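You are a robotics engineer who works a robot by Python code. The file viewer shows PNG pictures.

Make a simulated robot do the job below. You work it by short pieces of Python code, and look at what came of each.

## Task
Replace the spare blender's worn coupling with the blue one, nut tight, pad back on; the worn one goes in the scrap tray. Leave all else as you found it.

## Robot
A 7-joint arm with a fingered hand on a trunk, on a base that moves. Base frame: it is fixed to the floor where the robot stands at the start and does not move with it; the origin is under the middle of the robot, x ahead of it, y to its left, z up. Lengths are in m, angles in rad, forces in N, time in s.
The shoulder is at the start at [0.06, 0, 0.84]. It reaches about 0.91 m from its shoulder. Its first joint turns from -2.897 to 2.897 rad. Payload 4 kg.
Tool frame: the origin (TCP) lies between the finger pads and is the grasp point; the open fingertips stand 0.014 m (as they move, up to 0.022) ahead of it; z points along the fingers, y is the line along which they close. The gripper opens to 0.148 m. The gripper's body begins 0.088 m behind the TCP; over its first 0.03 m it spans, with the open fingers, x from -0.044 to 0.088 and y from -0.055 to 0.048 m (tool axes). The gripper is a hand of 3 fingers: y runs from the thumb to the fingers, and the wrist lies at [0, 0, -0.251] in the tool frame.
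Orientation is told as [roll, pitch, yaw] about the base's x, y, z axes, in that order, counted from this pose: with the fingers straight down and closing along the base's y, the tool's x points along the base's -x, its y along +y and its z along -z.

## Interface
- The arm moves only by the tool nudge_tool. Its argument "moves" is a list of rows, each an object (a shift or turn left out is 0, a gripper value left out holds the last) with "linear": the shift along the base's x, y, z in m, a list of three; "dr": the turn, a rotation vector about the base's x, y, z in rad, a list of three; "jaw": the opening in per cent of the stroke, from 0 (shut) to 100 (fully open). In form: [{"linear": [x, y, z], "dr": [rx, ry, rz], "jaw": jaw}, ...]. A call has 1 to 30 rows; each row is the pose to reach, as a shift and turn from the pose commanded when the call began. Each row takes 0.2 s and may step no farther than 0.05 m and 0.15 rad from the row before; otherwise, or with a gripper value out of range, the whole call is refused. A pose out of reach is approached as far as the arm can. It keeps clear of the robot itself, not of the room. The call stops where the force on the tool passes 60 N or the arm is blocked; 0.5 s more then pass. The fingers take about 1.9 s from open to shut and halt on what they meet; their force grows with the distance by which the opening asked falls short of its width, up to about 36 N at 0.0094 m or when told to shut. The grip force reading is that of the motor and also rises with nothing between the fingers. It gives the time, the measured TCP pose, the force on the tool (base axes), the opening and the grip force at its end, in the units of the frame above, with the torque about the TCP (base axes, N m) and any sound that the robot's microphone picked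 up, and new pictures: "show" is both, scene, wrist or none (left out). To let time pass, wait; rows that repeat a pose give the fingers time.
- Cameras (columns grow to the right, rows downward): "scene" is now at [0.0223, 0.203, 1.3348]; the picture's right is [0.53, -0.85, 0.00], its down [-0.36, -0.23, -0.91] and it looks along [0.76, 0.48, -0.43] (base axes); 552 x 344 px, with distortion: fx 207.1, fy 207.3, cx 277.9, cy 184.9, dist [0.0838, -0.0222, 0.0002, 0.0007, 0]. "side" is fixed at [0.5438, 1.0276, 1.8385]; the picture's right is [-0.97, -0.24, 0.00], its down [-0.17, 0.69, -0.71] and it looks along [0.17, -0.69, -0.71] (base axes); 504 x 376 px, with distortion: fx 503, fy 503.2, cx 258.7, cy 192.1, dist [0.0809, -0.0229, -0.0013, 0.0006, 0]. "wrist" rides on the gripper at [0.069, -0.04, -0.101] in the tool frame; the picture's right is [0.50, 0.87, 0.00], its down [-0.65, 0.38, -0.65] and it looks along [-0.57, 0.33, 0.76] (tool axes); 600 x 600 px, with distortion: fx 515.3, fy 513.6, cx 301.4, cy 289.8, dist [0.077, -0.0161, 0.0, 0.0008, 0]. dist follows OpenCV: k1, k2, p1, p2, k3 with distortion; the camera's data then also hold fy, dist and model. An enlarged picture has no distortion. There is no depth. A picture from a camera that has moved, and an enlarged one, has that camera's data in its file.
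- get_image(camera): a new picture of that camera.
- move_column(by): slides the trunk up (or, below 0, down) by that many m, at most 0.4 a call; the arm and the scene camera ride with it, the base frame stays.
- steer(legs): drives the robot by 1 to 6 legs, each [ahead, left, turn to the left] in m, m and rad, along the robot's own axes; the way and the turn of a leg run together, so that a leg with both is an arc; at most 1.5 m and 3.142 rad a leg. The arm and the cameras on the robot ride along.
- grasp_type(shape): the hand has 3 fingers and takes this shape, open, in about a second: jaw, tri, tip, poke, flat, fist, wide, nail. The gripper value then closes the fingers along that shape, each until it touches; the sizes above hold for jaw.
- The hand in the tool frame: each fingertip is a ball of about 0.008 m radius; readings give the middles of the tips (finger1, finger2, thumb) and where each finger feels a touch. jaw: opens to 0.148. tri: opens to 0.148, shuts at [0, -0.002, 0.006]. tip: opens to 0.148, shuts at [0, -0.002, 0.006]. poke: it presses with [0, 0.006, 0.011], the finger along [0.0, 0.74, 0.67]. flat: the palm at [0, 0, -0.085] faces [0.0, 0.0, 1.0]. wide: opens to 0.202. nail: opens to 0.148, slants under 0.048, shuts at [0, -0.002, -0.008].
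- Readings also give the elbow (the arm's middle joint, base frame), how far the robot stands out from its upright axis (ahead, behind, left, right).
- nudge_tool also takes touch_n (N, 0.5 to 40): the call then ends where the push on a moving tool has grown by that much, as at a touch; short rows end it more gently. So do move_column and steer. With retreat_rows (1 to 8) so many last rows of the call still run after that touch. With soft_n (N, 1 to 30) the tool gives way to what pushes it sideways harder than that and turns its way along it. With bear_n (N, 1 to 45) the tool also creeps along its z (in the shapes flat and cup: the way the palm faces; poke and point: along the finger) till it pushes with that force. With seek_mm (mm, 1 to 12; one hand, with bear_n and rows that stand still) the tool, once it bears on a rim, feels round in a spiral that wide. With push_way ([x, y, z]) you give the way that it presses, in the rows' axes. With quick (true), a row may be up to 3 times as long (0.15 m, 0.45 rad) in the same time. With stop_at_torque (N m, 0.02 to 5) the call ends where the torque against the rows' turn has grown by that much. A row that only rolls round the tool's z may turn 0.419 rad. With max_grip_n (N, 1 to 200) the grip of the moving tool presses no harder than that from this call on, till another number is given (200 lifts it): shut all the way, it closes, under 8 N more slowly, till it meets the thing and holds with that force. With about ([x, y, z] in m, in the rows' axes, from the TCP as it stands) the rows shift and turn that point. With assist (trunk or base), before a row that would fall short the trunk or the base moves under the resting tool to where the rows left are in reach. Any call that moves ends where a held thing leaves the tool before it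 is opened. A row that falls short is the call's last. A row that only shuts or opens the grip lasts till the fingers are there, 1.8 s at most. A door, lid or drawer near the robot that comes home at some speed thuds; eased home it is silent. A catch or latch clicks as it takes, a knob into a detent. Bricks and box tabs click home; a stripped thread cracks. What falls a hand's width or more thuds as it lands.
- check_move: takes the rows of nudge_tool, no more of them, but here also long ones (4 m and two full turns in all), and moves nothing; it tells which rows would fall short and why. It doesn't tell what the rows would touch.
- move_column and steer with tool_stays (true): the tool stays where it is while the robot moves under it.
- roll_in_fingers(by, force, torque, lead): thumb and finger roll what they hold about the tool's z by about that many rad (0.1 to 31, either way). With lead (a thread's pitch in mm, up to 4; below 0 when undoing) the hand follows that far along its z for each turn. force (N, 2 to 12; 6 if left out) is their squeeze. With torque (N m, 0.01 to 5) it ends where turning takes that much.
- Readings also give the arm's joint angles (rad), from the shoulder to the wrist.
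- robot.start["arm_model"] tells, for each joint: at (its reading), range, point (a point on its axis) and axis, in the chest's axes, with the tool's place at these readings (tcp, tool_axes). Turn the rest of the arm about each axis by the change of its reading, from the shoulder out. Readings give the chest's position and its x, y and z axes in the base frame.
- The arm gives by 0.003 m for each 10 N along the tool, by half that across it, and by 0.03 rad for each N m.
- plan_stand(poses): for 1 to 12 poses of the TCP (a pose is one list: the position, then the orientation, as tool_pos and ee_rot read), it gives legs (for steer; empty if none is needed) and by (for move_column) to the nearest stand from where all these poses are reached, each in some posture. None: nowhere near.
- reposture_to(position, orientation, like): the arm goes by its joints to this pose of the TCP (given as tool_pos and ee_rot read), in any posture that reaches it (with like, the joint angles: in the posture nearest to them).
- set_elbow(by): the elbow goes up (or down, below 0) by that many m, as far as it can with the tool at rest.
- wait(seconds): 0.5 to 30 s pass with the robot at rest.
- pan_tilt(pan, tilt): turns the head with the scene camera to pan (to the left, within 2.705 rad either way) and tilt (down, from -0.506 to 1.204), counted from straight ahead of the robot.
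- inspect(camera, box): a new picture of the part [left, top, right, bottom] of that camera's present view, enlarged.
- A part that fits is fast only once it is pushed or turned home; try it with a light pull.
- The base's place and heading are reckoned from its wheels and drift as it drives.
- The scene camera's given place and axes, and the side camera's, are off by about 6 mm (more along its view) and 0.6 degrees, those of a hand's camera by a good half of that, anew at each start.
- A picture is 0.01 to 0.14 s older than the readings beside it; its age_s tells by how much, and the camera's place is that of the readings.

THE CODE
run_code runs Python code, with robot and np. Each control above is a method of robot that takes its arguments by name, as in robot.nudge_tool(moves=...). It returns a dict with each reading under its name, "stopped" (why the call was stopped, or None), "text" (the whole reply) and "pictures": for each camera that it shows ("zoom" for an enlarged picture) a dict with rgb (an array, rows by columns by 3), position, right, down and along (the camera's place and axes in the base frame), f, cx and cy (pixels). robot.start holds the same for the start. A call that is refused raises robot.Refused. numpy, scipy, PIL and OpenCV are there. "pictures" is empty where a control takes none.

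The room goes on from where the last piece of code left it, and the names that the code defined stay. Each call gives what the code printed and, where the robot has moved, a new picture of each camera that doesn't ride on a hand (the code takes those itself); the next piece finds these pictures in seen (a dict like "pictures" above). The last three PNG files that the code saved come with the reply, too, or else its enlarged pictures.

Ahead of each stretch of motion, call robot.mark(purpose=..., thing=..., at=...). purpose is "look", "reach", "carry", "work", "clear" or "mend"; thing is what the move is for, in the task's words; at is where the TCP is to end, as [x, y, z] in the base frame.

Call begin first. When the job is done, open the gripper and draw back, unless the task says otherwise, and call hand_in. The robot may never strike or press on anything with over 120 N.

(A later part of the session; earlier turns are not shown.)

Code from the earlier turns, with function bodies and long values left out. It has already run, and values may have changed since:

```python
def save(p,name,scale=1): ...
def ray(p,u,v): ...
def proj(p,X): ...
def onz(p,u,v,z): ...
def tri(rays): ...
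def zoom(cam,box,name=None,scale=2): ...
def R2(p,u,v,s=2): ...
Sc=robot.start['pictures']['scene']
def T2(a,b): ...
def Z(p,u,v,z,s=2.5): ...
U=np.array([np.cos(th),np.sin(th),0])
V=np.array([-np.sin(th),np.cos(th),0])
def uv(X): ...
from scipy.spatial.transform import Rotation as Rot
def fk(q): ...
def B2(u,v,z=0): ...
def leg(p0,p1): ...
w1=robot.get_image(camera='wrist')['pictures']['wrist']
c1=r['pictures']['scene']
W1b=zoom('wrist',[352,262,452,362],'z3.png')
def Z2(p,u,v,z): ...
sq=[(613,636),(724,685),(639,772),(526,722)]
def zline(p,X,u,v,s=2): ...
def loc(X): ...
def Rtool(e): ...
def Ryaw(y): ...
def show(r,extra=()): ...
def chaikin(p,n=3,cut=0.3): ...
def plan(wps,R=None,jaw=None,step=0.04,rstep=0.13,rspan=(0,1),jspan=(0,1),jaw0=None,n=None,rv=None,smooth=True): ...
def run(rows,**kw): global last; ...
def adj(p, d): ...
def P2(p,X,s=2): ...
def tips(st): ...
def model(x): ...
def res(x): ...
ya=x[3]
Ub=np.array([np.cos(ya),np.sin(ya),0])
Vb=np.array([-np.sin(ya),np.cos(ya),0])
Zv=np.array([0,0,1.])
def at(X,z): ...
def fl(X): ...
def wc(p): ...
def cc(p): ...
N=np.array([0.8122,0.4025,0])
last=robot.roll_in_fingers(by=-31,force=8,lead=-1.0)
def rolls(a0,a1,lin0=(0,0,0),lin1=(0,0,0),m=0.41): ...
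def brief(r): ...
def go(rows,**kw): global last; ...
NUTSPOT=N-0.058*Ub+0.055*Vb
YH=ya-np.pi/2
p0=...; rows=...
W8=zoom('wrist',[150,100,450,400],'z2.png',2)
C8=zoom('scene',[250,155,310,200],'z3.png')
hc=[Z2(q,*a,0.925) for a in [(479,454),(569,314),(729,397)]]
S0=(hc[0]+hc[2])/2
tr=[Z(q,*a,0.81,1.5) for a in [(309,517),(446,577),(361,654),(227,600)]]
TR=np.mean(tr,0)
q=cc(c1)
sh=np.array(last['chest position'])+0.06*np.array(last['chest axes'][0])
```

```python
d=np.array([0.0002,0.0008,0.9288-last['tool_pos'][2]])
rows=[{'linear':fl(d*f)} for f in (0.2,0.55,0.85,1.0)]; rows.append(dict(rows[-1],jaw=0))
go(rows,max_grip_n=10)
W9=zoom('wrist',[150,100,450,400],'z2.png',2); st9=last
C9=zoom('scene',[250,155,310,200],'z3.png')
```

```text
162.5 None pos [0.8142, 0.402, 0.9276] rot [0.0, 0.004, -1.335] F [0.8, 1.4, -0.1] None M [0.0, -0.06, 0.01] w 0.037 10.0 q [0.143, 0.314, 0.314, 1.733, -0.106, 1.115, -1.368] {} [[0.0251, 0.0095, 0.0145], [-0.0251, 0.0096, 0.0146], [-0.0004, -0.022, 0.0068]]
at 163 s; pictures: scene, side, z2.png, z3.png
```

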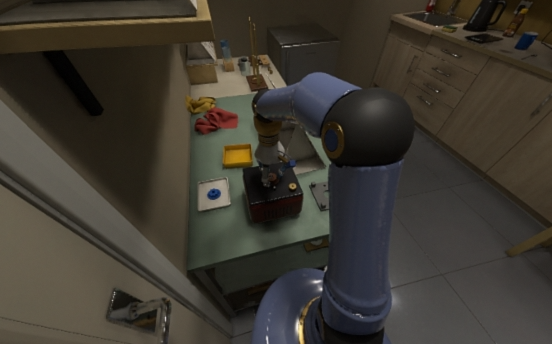

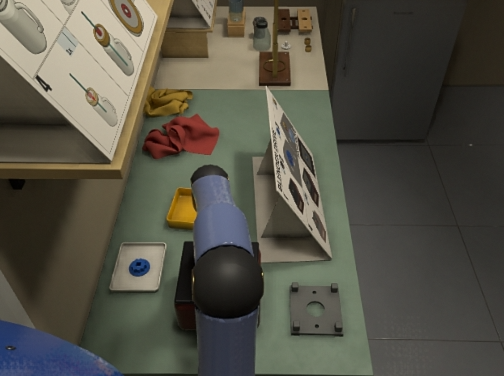

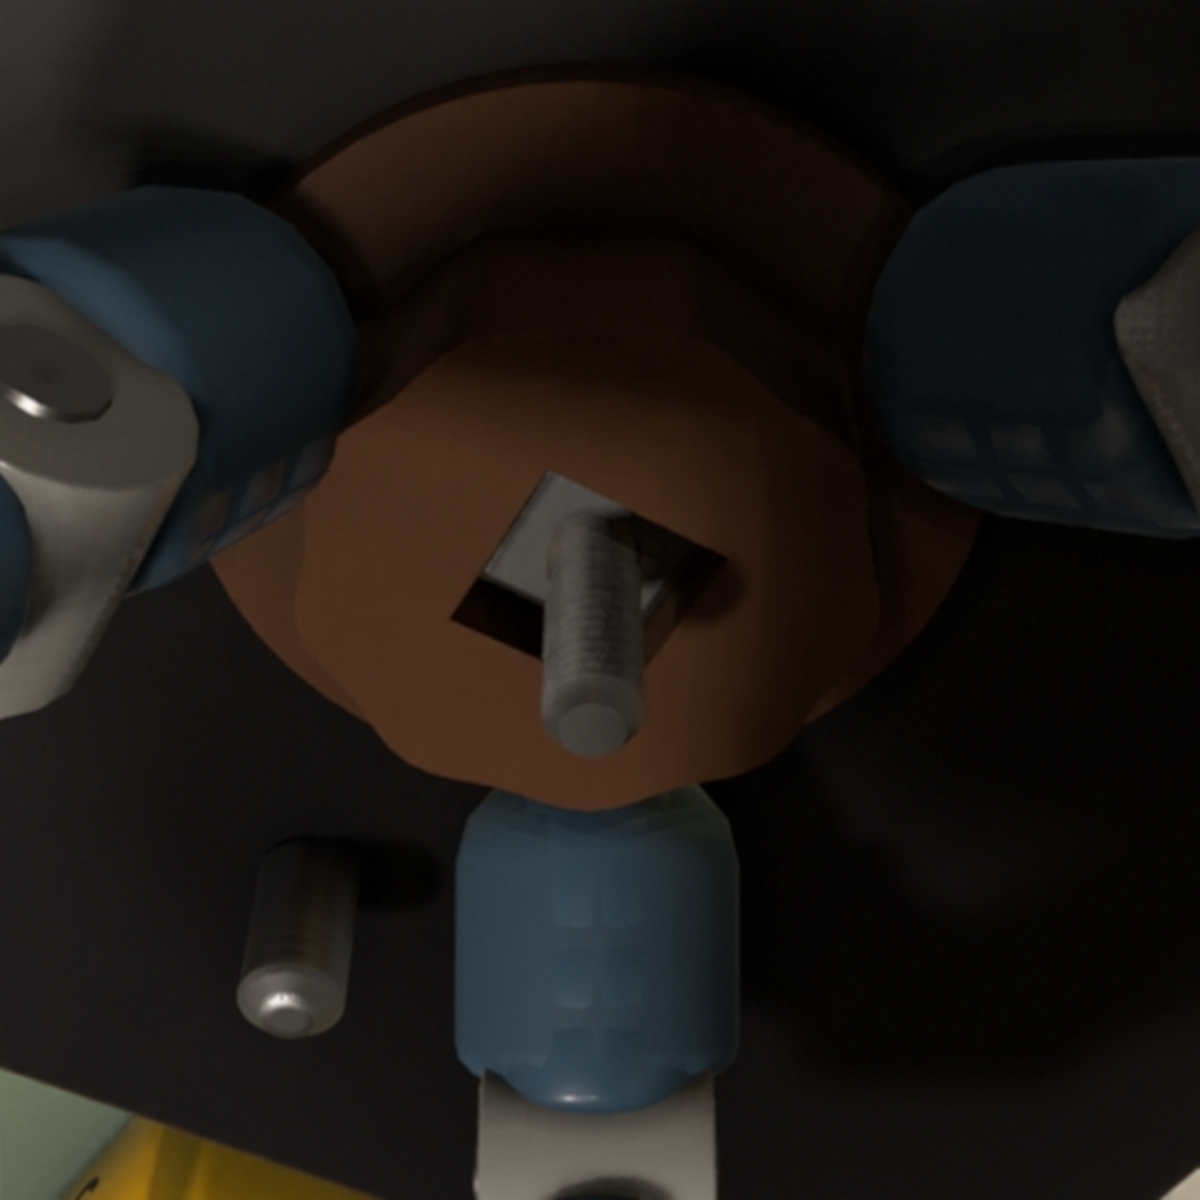

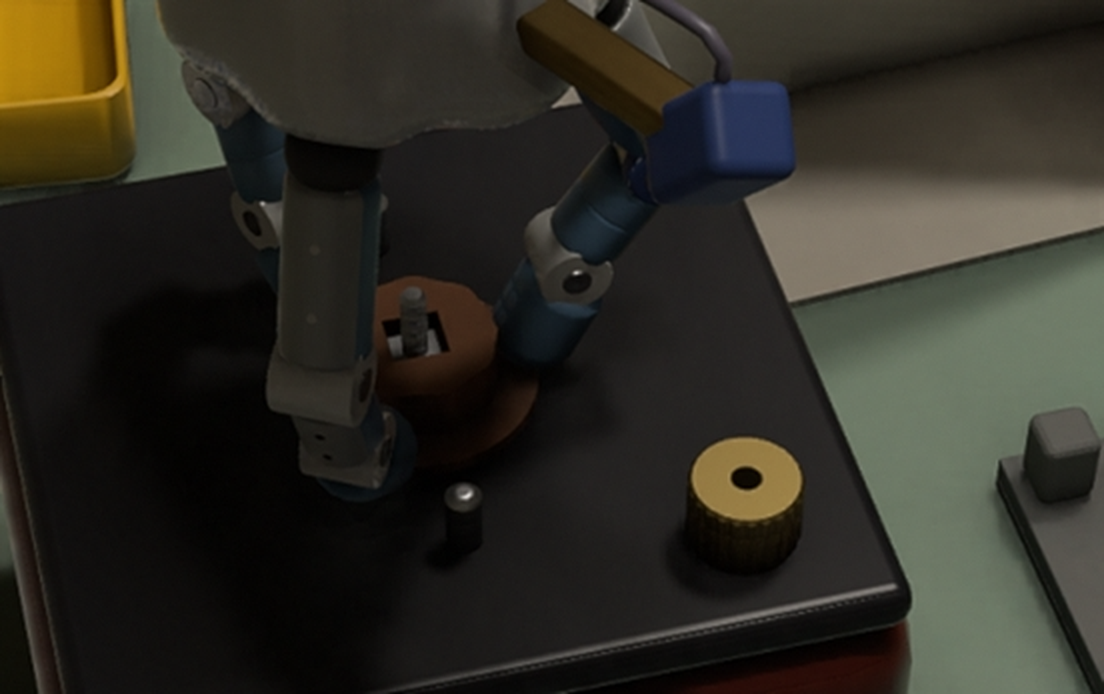

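```python
DROP=at(TR+0.012*Vb-0.005*Ub,0.81)
robot.mark(purpose='carry',thing='the worn coupling',at=fl(DROP))
go([{'linear':[0,0,z]} for z in (0.001,0.002,0.003,0.0045)],touch_n=15); print(last['fingertips'])
W10=zoom('wrist',[150,100,450,400],'z2.png',2); st10=last
C10=zoom('scene',[250,155,310,200],'z3.png')
```

```text
163.6 None pos [0.8132, 0.4021, 0.931] rot [-0.002, 0.004, -1.335] F [0.7, -1.2, -0.2] None M [0.0, -0.04, -0.01] w 0.0371 10.0 q [0.143, 0.311, 0.316, 1.726, -0.106, 1.126, -1.37] {} [[0.0248, 0.0099, 0.0149], [-0.0249, 0.0093, 0.0151], [0.0009, -0.021, 0.0063]]
[[0.0247, 0.0135, 0.0058], [-0.0235, 0.0131, 0.0059], [-0.0003, -0.0253, 0.0053]]
at 164 s; pictures: scene, side, z2.png, z3.png
```

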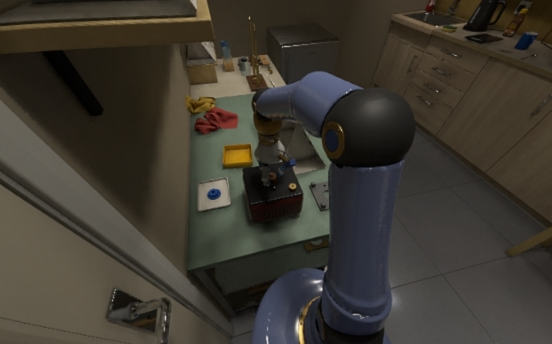

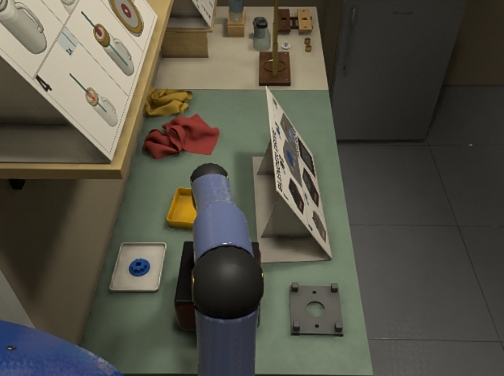

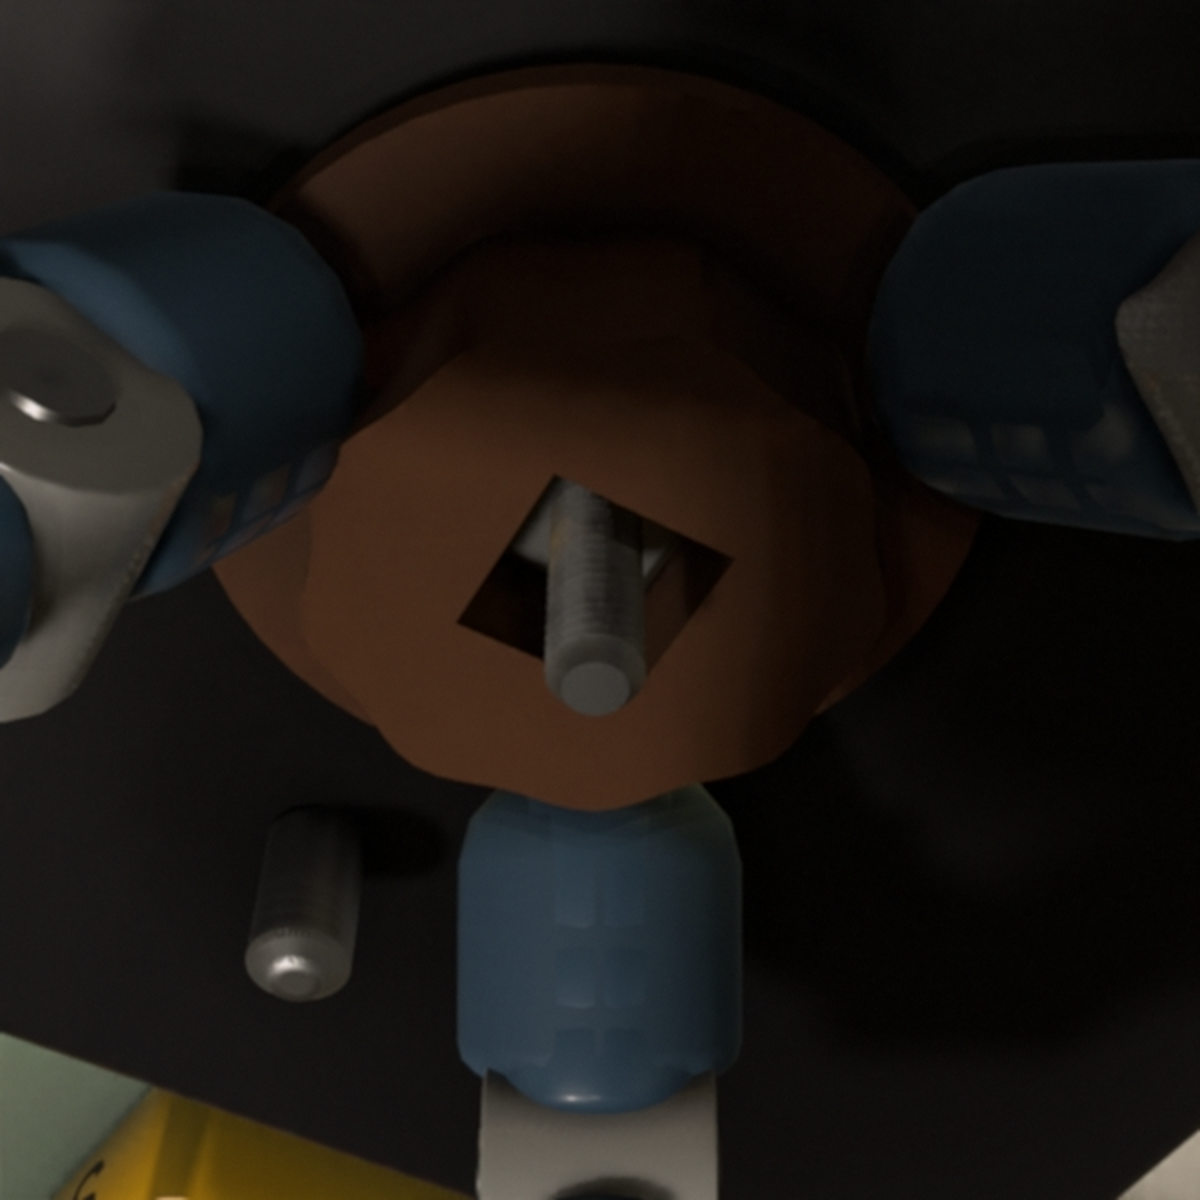

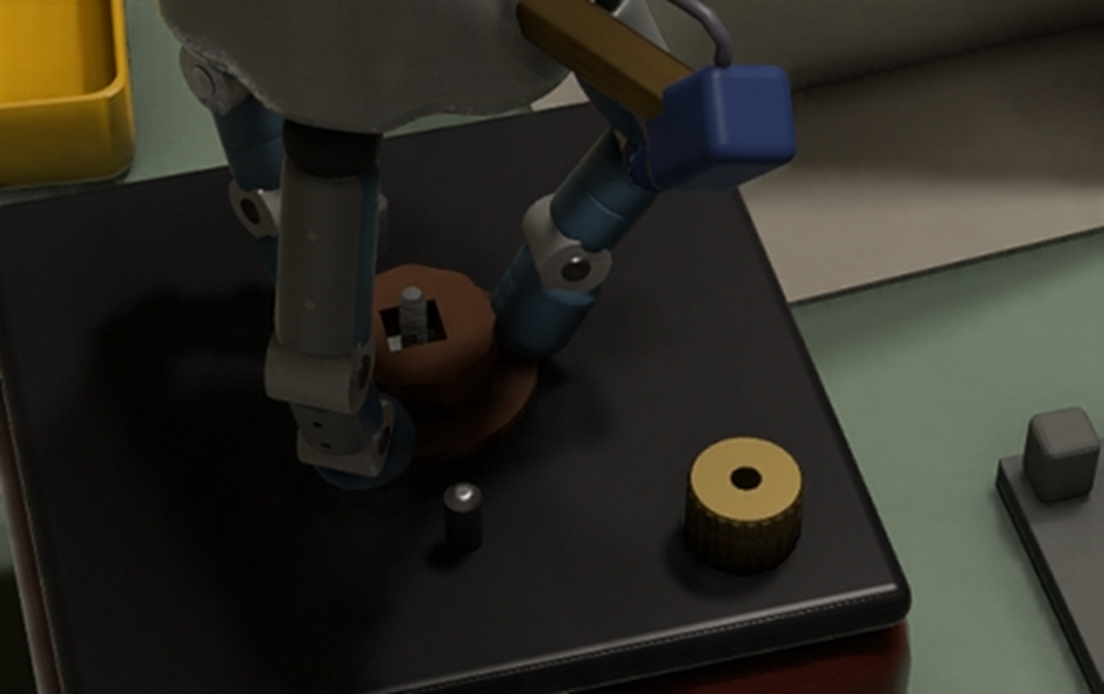

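```python
go([{'linear':[0,0,z]} for z in (0.004,0.011,0.02,0.03,0.039)])
W11=zoom('wrist',[150,50,450,350]); st11=last
a=DROP-sh; a[2]=0; a/=np.linalg.norm(a)
RD=Rot.from_rotvec(-np.cross(Zv,a)*np.radians(18)).as_matrix()@Ryaw(np.radians(-88))
print(RD[:,2])
p0=np.array(last['tool_pos'])
rows=plan([at(p0-0.02*Vb+0.005*Ub,0.98),B2(0.935,0.06,0.975),at(DROP+0.012*Vb,0.89),at(DROP,0.832)],RD,step=0.032,rspan=(0.03,0.7))
ck=robot.check_move(moves=rows)['text']; print(len(rows),ck)
if last['stopped'] is None and ck.startswith('every row'): go(rows)
w=robot.get_image(camera='wrist')['pictures']['wrist']; save(w,'w.png',1.5)
C11=zoom('scene',[200,120,290,195],'z3.png')
```

```text
165.0 None pos [0.8132, 0.4022, 0.9719] rot [-0.002, 0.002, -1.335] F [0.3, -0.2, -0.3] None M [0.01, 0.0, 0.0] w 0.0371 9.9 q [0.147, 0.274, 0.319, 1.646, -0.091, 1.237, -1.381] {} [[0.0256, 0.0087, 0.015], [-0.0246, 0.0088, 0.0146], [0.0003, -0.0203, 0.0072]]
[ 0.1291 -0.2808 -0.9511]
15 every row is in reach
fingertips at the last pose, as now bent (base frame): [[0.981, 0.173, 0.821], [0.981, 0.129, 0.834], [0.943, 0.149, 0.824]]
168.5 None pos [0.9677, 0.1516, 0.8319] rot [0.123, -0.292, -1.549] F [0.0, -0.1, 0.5] None M [0.02, -0.02, -0.02] w 0.0366 8.9 q [-0.14, 1.19, 0.229, 0.508, -0.234, 1.14, -1.117] {} [[0.0158, 0.0091, 0.0064], [-0.0169, 0.0077, 0.0057], [-0.0013, -0.0189, 0.0047]]
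at 168 s; pictures: scene, side, w.png, z3.png
```

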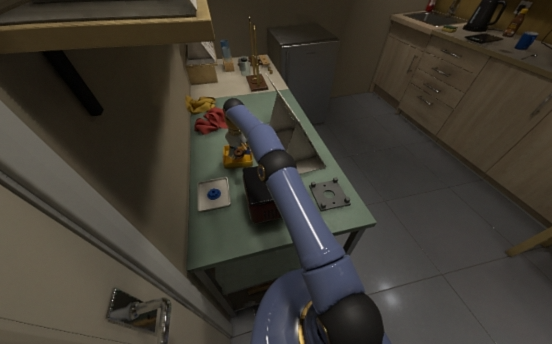

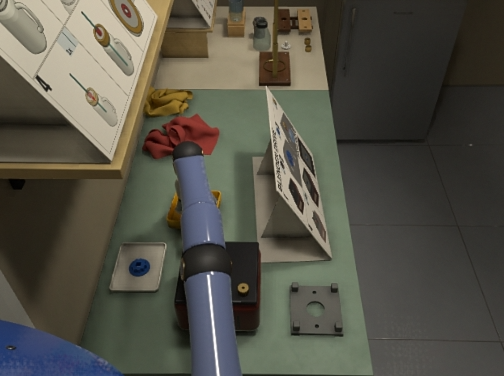

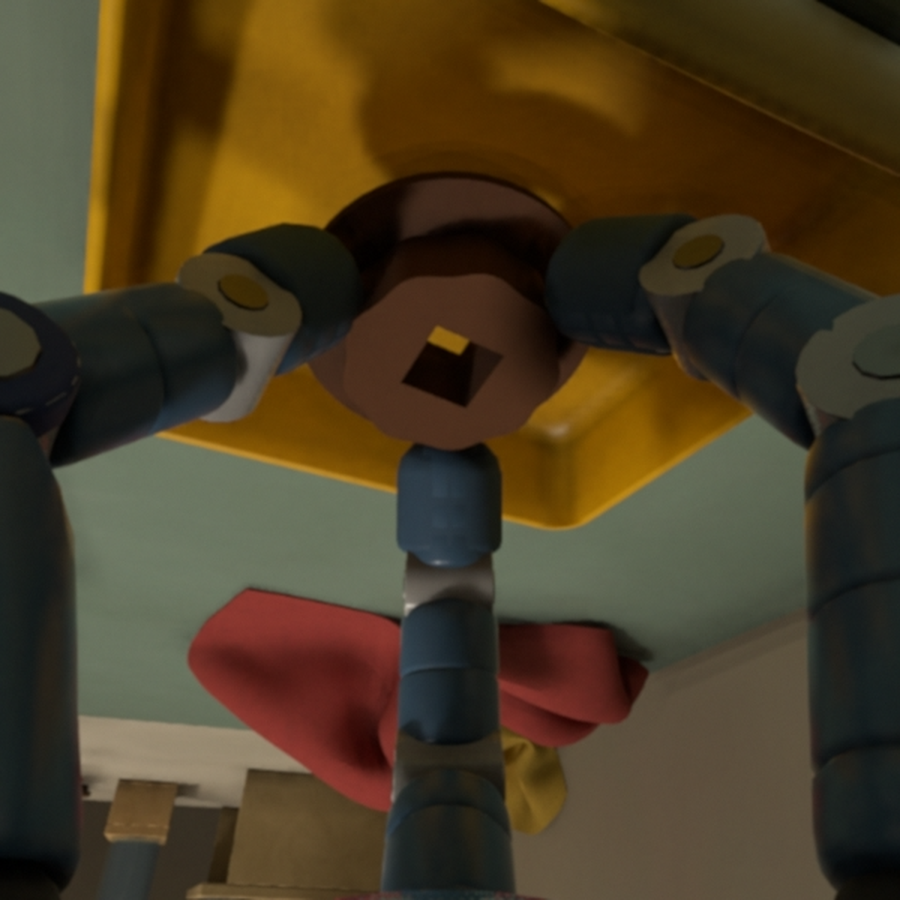

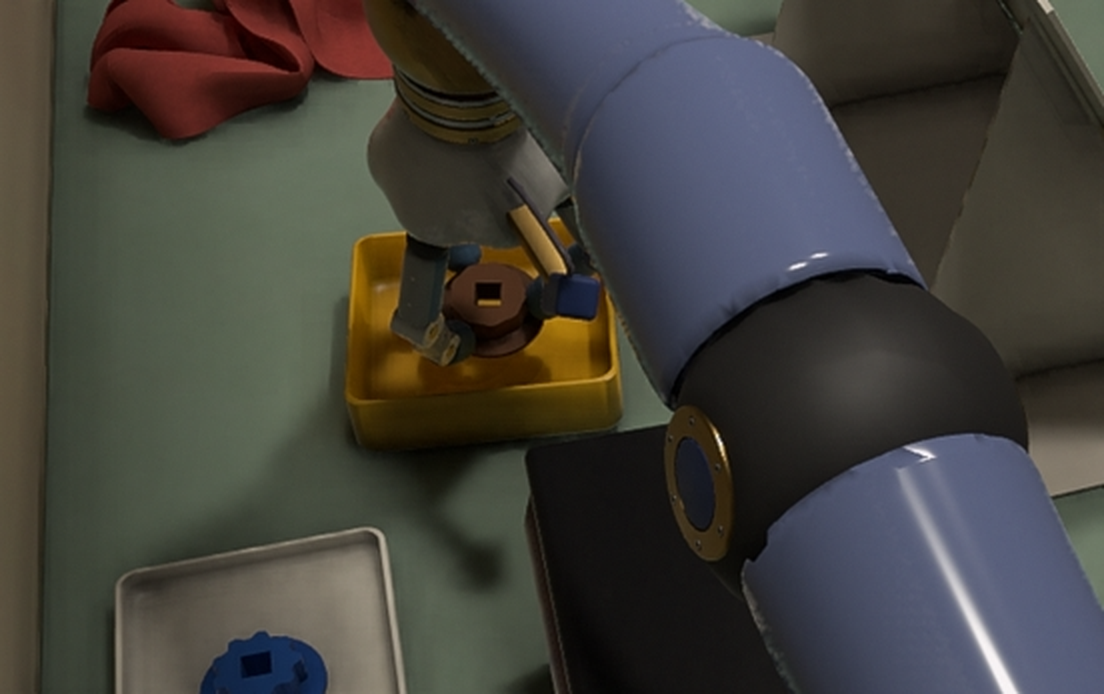

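```python
go([{'linear':[0,0,-z]} for z in (0.005,0.01,0.014,0.017,0.02,0.022,0.024,0.026,0.028,0.03)],touch_n=2.5)
if last['stopped']:
    robot.mark(purpose='clear',thing='the worn coupling',at=fl(np.array(last['tool_pos'])+[0,0.02,0.06]))
    go([{'linear':[0,0,0],'jaw':36}])
w=robot.get_image(camera='wrist')['pictures']['wrist']; save(w,'w.png',1.5)
C11=zoom('scene',[200,120,290,195],'z3.png')
A12=zoom('side',[112,244,170,290],'z2.png')
```

```text
170.9 stopped in row 10: the force on the tool changed by as much as was asked; the commanded pose now lies on the row's line, as far along as the tool got pos [0.967, 0.1518, 0.807] rot [0.123, -0.292, -1.549] F [0.7, 0.7, 1.5] None M [0.02, 0.01, -0.01] w 0.0378 9.7 q [-0.134, 1.199, 0.225, 0.565, -0.237, 1.075, -1.112] {} [[0.0154, 0.0088, 0.0055], [-0.0176, 0.008, 0.0053], [-0.0012, -0.0188, 0.0058]]
172.2 None pos [0.967, 0.1516, 0.8067] rot [0.123, -0.292, -1.549] F [-0.5, -1.1, 0.3] [-0.07, -0.35, 0.75] M [0.06, 0.01, 0.03] w 0.054 0.1 q [-0.134, 1.199, 0.225, 0.565, -0.236, 1.073, -1.112] {} [[0.0547, 0.0254, -0.0219], None, None]
at 172 s; pictures: scene, side, w.png, z3.png, z2.png
```

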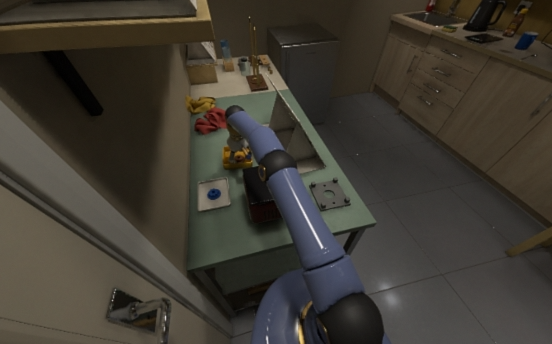

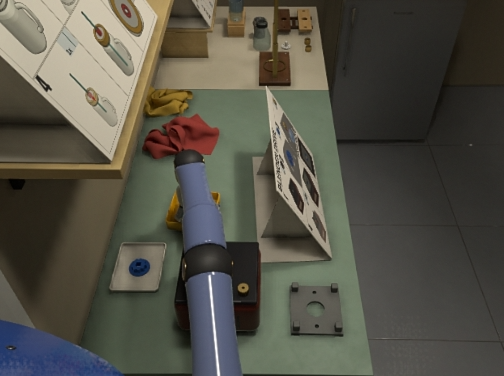

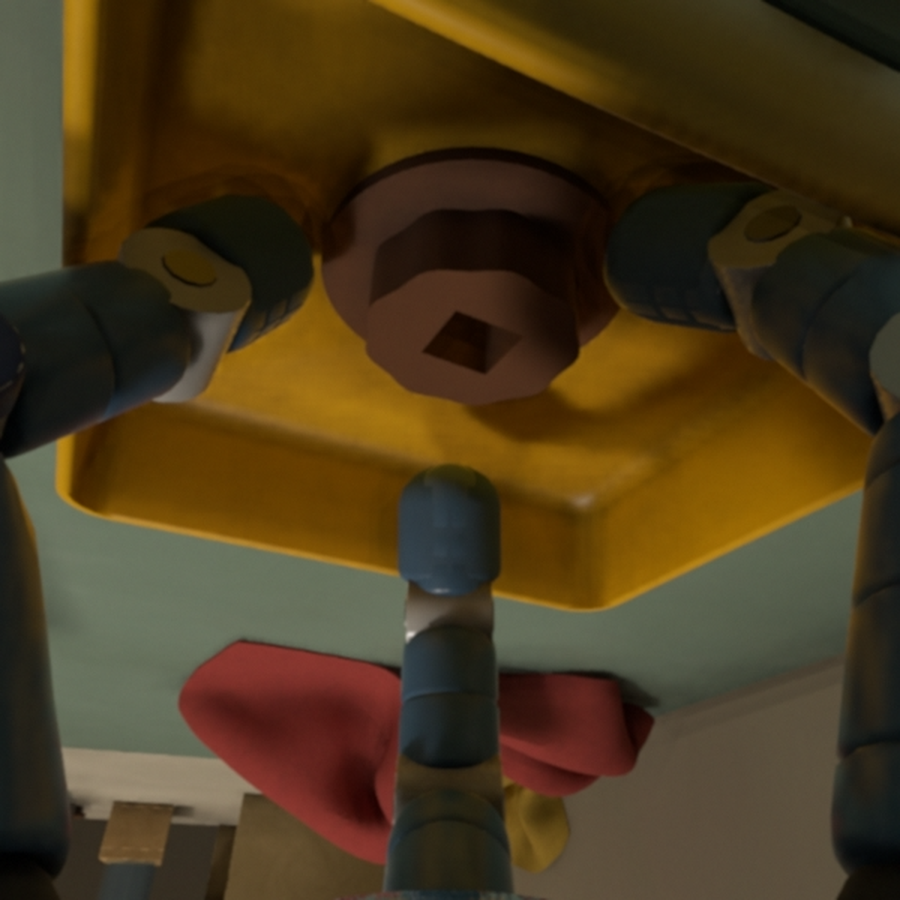

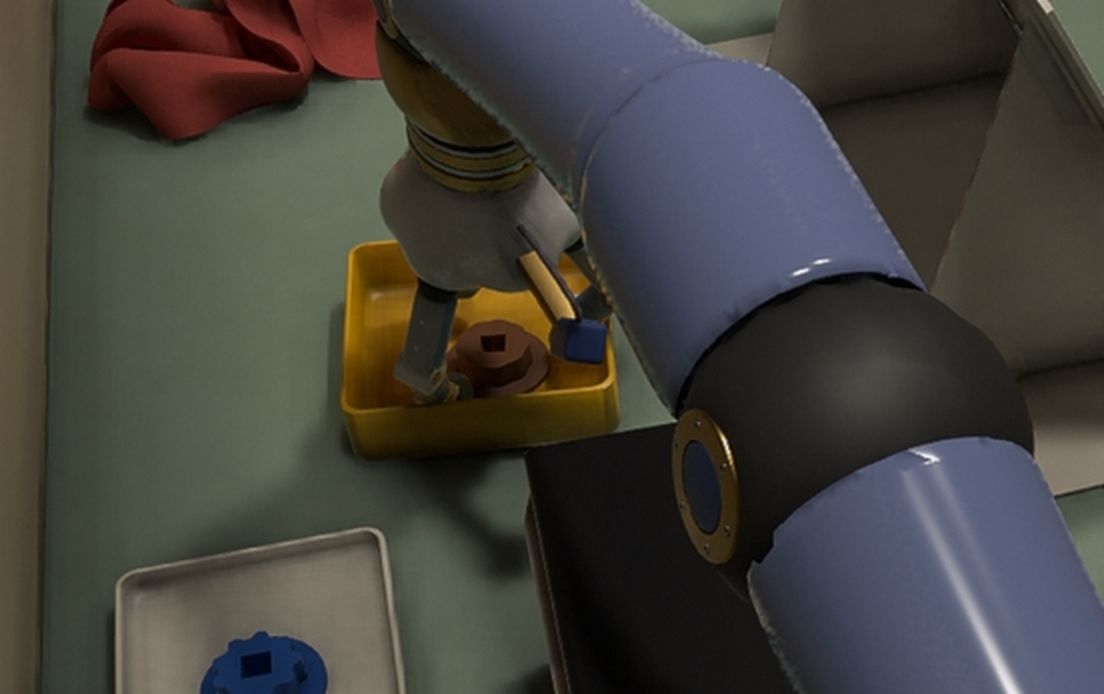

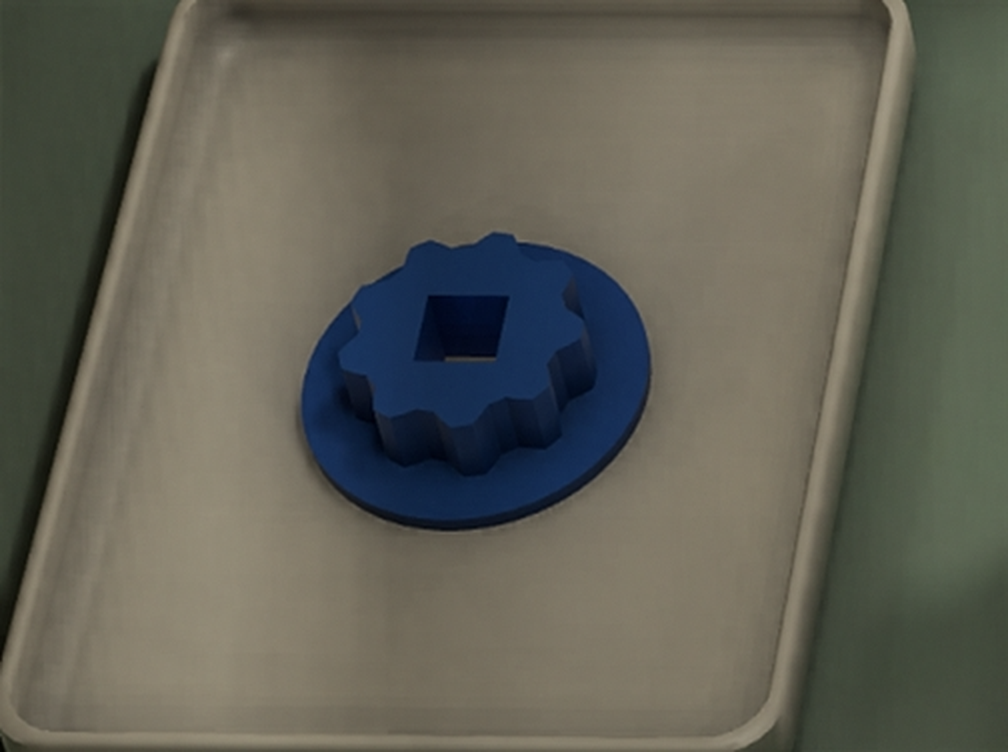

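```python
q=wc(W1b)
sqp=[Z2(q,*a,0.798) for a in sq]; BL=np.mean(sqp,0); print('blue',BL,uv(BL))
print('blue by scene',Z2(cc(C11),256,664,0.798))
def onu(p,u_,v_,uu,s=2.5):
    o,d=R2(p,u_,v_,s); return o+d*(uu-o@U)/(d@U)
print('bracket foot (start frame)',uv(onu(Sc,861,267,1.172)))
print('bracket foot (now)',uv(onu(cc(c1),240,283,1.19)))
o,d=R2(cc(c1),130,130,2.5)
for vv in (0.2,0.22,0.24): print(uv(o+d*(vv-o@V)/(d@V)))
o,d=R2(Sc,868,197,2.5)
for vv in (0.18,0.2,0.22): print(uv(o+d*(vv-o@V)/(d@V)))
print('shelf corner now',[uv(Z(cc(c1),537,102,z)) for z in (1.34,1.35)])
```

```text
blue [1.0466 0.3605 0.798 ] [1.1017 0.1082 0.798 ]
blue by scene [1.0467 0.3589 0.798 ]
bracket foot (start frame) [1.172  0.2398 1.2456]
bracket foot (now) [1.19   0.2799 1.2422]
[1.2319 0.2    1.3101]
[1.2209 0.22   1.3153]
[1.2099 0.24   1.3206]
[-0.1892  0.18    1.3289]
[0.23   0.2    1.3385]
[0.6492 0.22   1.3482]
shelf corner now [array([0.973 , 0.3073, 1.34  ]), array([0.9725, 0.3462, 1.35  ])]
at 172 s; pictures: none, as the robot has not moved
```

```python
BL=np.array([1.0466,0.3600,0.798])
p0=np.array(last['tool_pos'])
rows=plan([at(p0,0.875),B2(1.05,0.01,0.885),at(BL,0.875),at(BL,0.828)],Ryaw(YH),step=0.03,rspan=(0.3,0.85))
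ck=robot.check_move(moves=rows)['text']; print(len(rows),ck)
robot.mark(purpose='reach',thing='the blue coupling',at=fl(at(BL,0.802)))
if ck.startswith('every row'): go(rows)
W13=zoom('wrist',[150,50,450,350],'z1.png',2); st13=last
C13=zoom('scene',[180,130,280,220],'z3.png')
```

```text
14 every row is in reach
fingertips at the last pose, as now bent (base frame): [[1.057, 0.396, 0.823], [1.07, 0.335, 0.823], [1.014, 0.353, 0.823]]
175.5 None pos [1.0468, 0.3623, 0.829] rot [0.004, -0.002, -1.337] F [-0.2, -0.8, 0.5] None M [-0.02, 0.03, -0.01] w 0.0542 0.1 q [-0.325, 0.883, 0.274, 1.098, -0.223, 1.185, -0.983] {} None
at 176 s; pictures: scene, side, z1.png, z3.png
```

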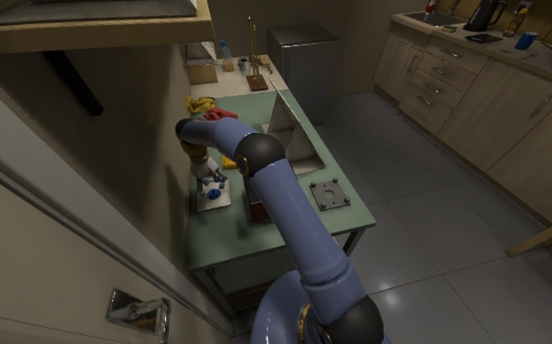

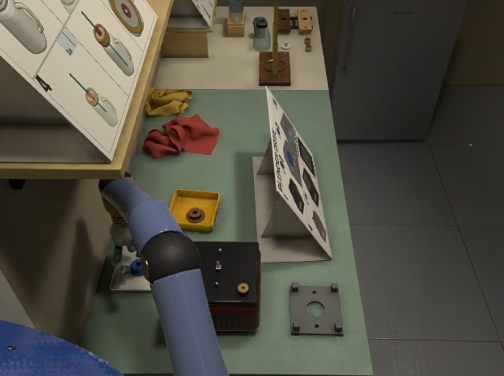

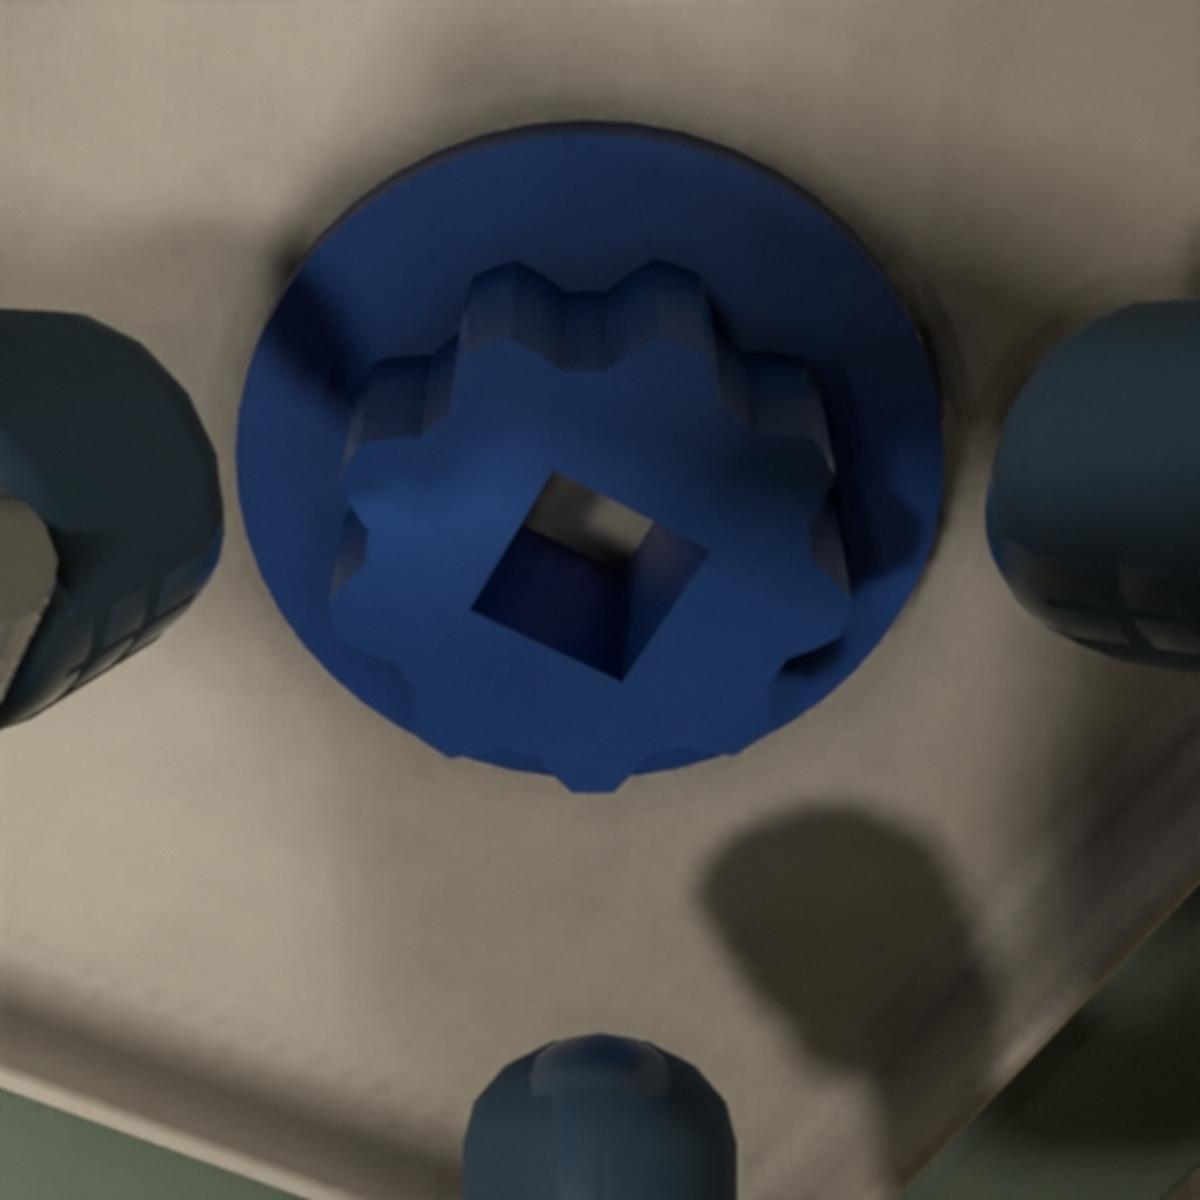

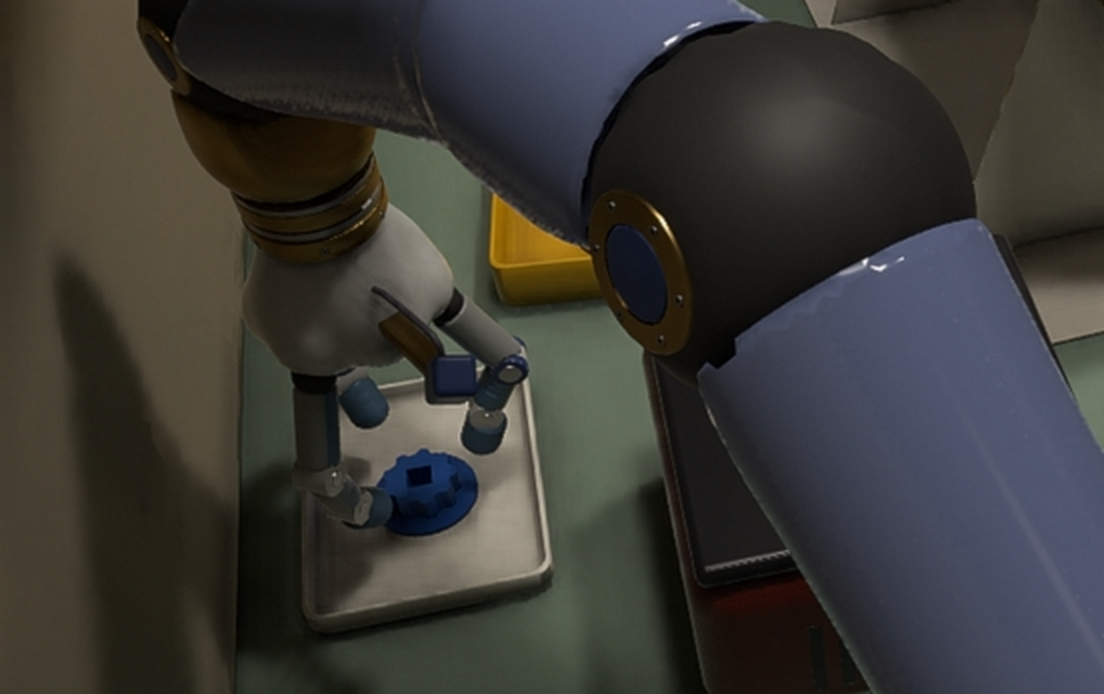

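```python
def sqfit(p,pix,z):
    c=[Z2(wc(p),*a,z) for a in pix]
    L=[np.linalg.norm(c[(i+1)%4]-c[i]) for i in range(4)]
    an=[np.degrees(np.arctan2(*(c[(i+1)%4]-c[i])[1::-1]))%90 for i in range(4)]
    return np.mean(c,0),np.array(L),np.array(an)
for z in (0.796,0.798,0.80):
    print(sqfit(W13,[(553,470),(710,551),(623,682),(470,608)],z), np.linalg.norm(Z2(wc(W13),236,450,z-0.013)-Z2(wc(W13),945,450,z-0.013)))
print('worn flange',np.linalg.norm(Z2(wc(W8),238,275,0.912)-Z2(wc(W8),972,290,0.912)))
X,e=tri([R2(wc(W13),589,578),R2(wc(W1b),625.5,703.7)]);print(X,e)
# where the worn one sat in the hand
Rt=Rtool(st10['ee_rot']); q=wc(W10)
zz=st10['tool_pos'][2]-0.0026
h=[Z2(q,*a,zz) for a in [(457,623),(555,474),(736,558)]]; print('worn in hand',Rt.T@((h[0]+h[2])/2-st10['tool_pos']))
```

```text
(array([1.0479, 0.359 , 0.796 ]), array([0.013 , 0.0129, 0.0131, 0.0129]), array([13.5857, 14.2585, 13.6221, 13.8649])) 0.05455385755732861
(array([1.0471, 0.3598, 0.798 ]), array([0.0128, 0.0127, 0.0129, 0.0127]), array([13.5857, 14.2585, 13.6221, 13.8649])) 0.05380966319798273
(array([1.0463, 0.3607, 0.8   ]), array([0.0126, 0.0125, 0.0127, 0.0125]), array([13.5857, 14.2585, 13.6221, 13.8649])) 0.05306546883863688
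worn flange 0.053164739341194055
[1.0473 0.3599 0.7972] [0.00025759093471643005, 0.00025759093471613656]
worn in hand [-0.002   0.0016  0.0026]
at 176 s; pictures: none, as the robot has not moved
```

```python
d=np.array([1.0472,0.3600,0.8028])-last['tool_pos']
rv=Rot.from_matrix(Ryaw(YH)@Rtool(last['ee_rot']).T).as_rotvec()
rows=[{'linear':fl(d*f),'dr':fl(rv*f)} for f in (0.2,0.5,0.78,0.93,1.0)]; rows.append(dict(rows[-1],jaw=0))
go(rows,max_grip_n=10); print(last['fingertips'])
W14=zoom('wrist',[150,100,450,400],'z1.png',2); st14=last
C14=zoom('scene',[186,172,242,214],'z3.png')
```

```text
178.1 None pos [1.0466, 0.3586, 0.8034] rot [0.0, 0.001, -1.332] F [0.3, 0.4, 0.1] None M [-0.04, 0.01, -0.01] w 0.0358 6.3 q [-0.328, 0.925, 0.267, 1.098, -0.234, 1.148, -0.984] {} [[0.0157, 0.0097, 0.006], [-0.0152, 0.0075, 0.0059], [0.0014, -0.0206, 0.0056]]
[[0.0225, 0.0134, 0.0056], [-0.021, 0.0121, 0.0063], [0.0, -0.0276, 0.0061]]
at 178 s; pictures: scene, side, z1.png, z3.png
```

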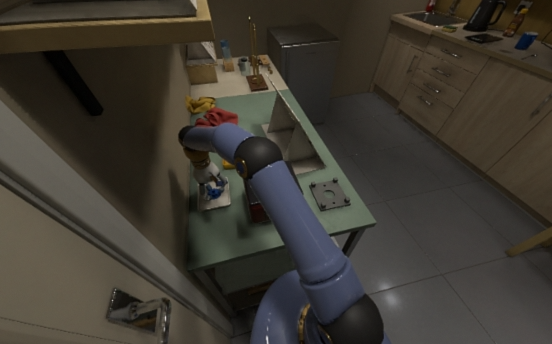

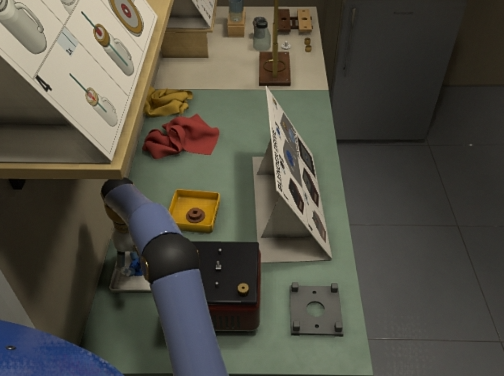

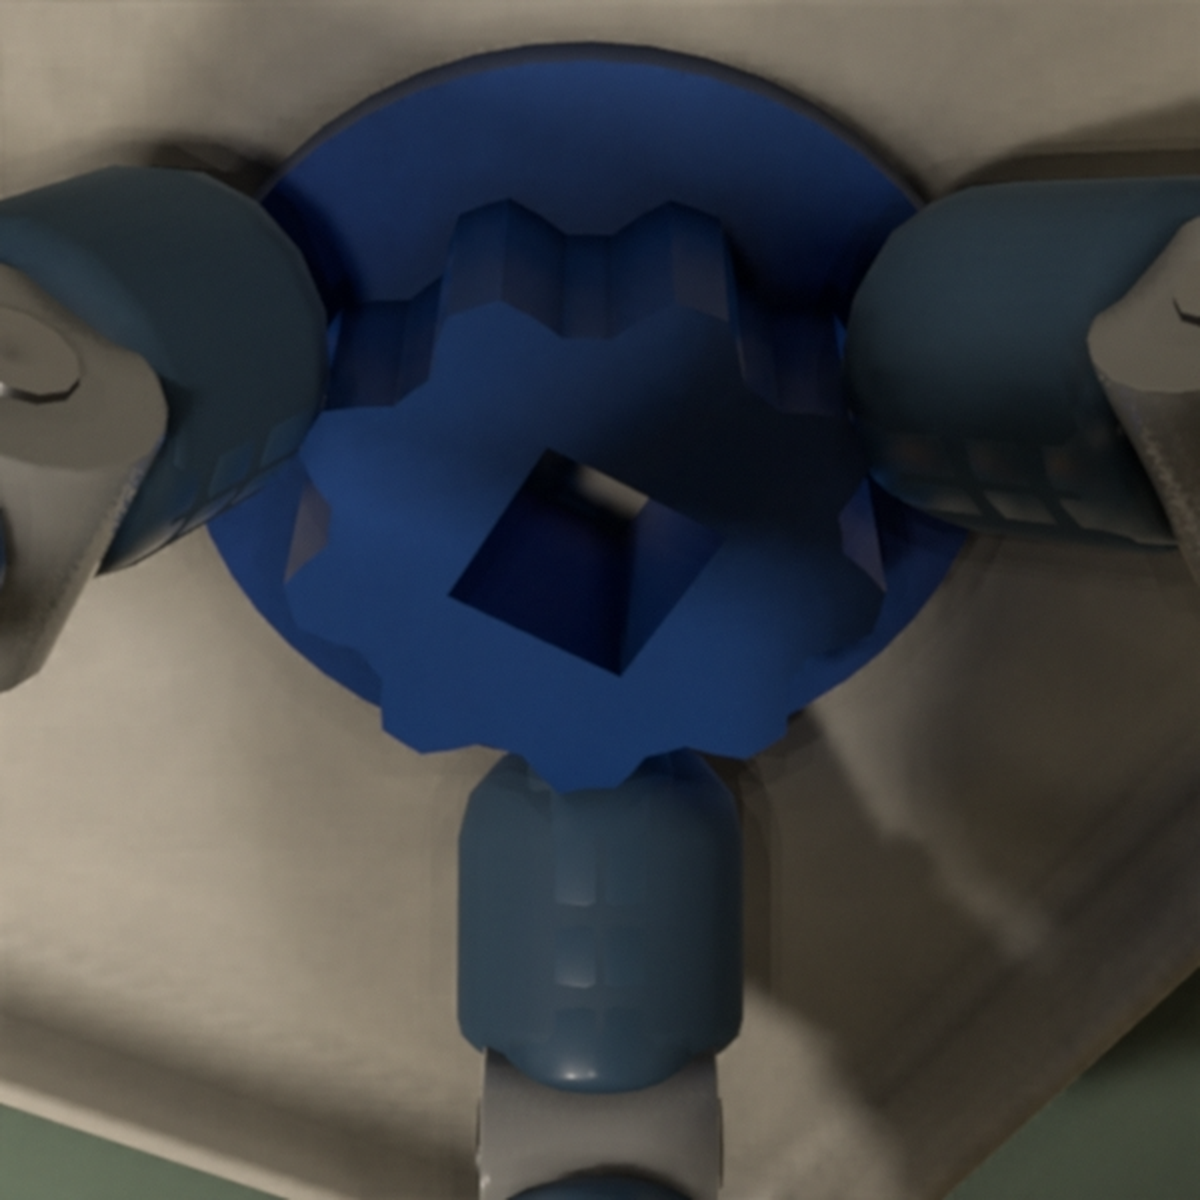

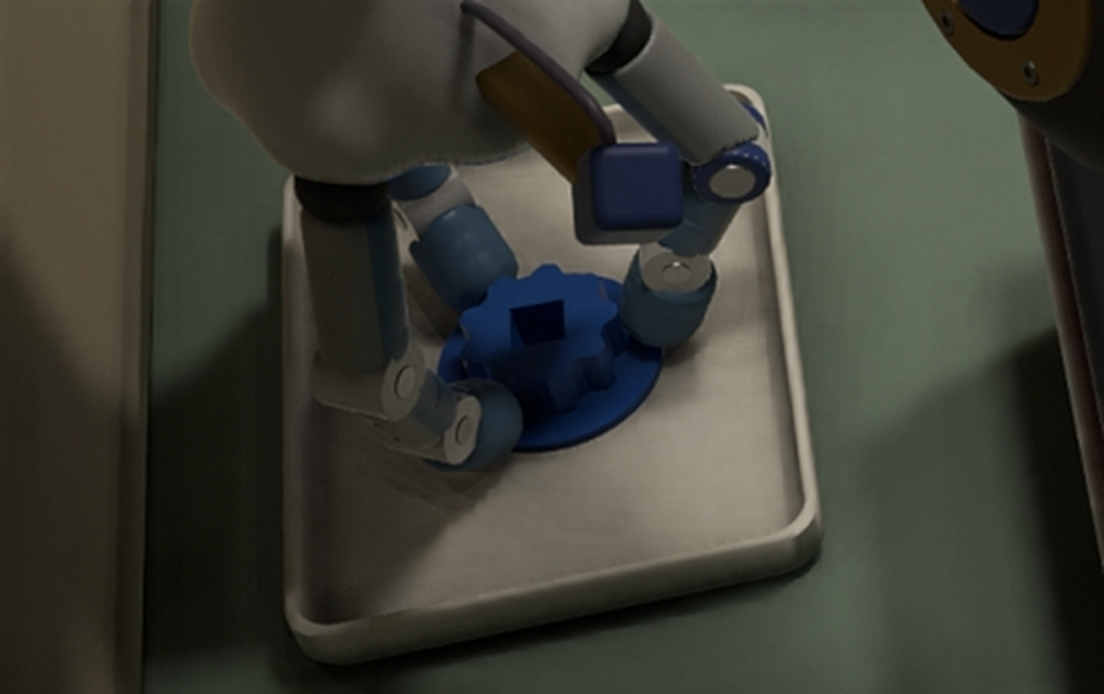

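```python
p0=np.array(last['tool_pos']); SH=np.array([0.8135,0.4020,0])
robot.mark(purpose='carry',thing='the blue coupling',at=fl(at(SH,0.929)))
rows=plan([at(p0,0.87),at(p0-0.03*Ub+0.015*Vb,0.975),at(SH+0.06*Ub-0.02*Vb,0.99),at(SH,0.985),at(SH,0.966)],Ryaw(YH),step=0.032)
ck=robot.check_move(moves=rows)['text']; print(len(rows),ck)
if ck.startswith('every row'): go(rows)
W15=zoom('wrist',[130,20,470,360],'z1.png',2); st15=last
C15=zoom('scene',[250,155,296,195],'z3.png')
```

```text
16 every row is in reach
fingertips at the last pose, as now bent (base frame): [[0.822, 0.426, 0.959], [0.831, 0.384, 0.959], [0.787, 0.395, 0.959]]
181.8 None pos [0.8131, 0.4012, 0.9655] rot [0.0, 0.001, -1.332] F [0.7, 1.1, -0.1] None M [0.01, 0.04, 0.0] w 0.0353 6.7 q [0.098, 0.278, 0.26, 1.658, -0.075, 1.218, -1.395] {} [[0.0163, 0.0097, 0.0055], [-0.0145, 0.0082, 0.0048], [0.0014, -0.0214, 0.005]]
at 182 s; pictures: scene, side, z1.png, z3.png
```

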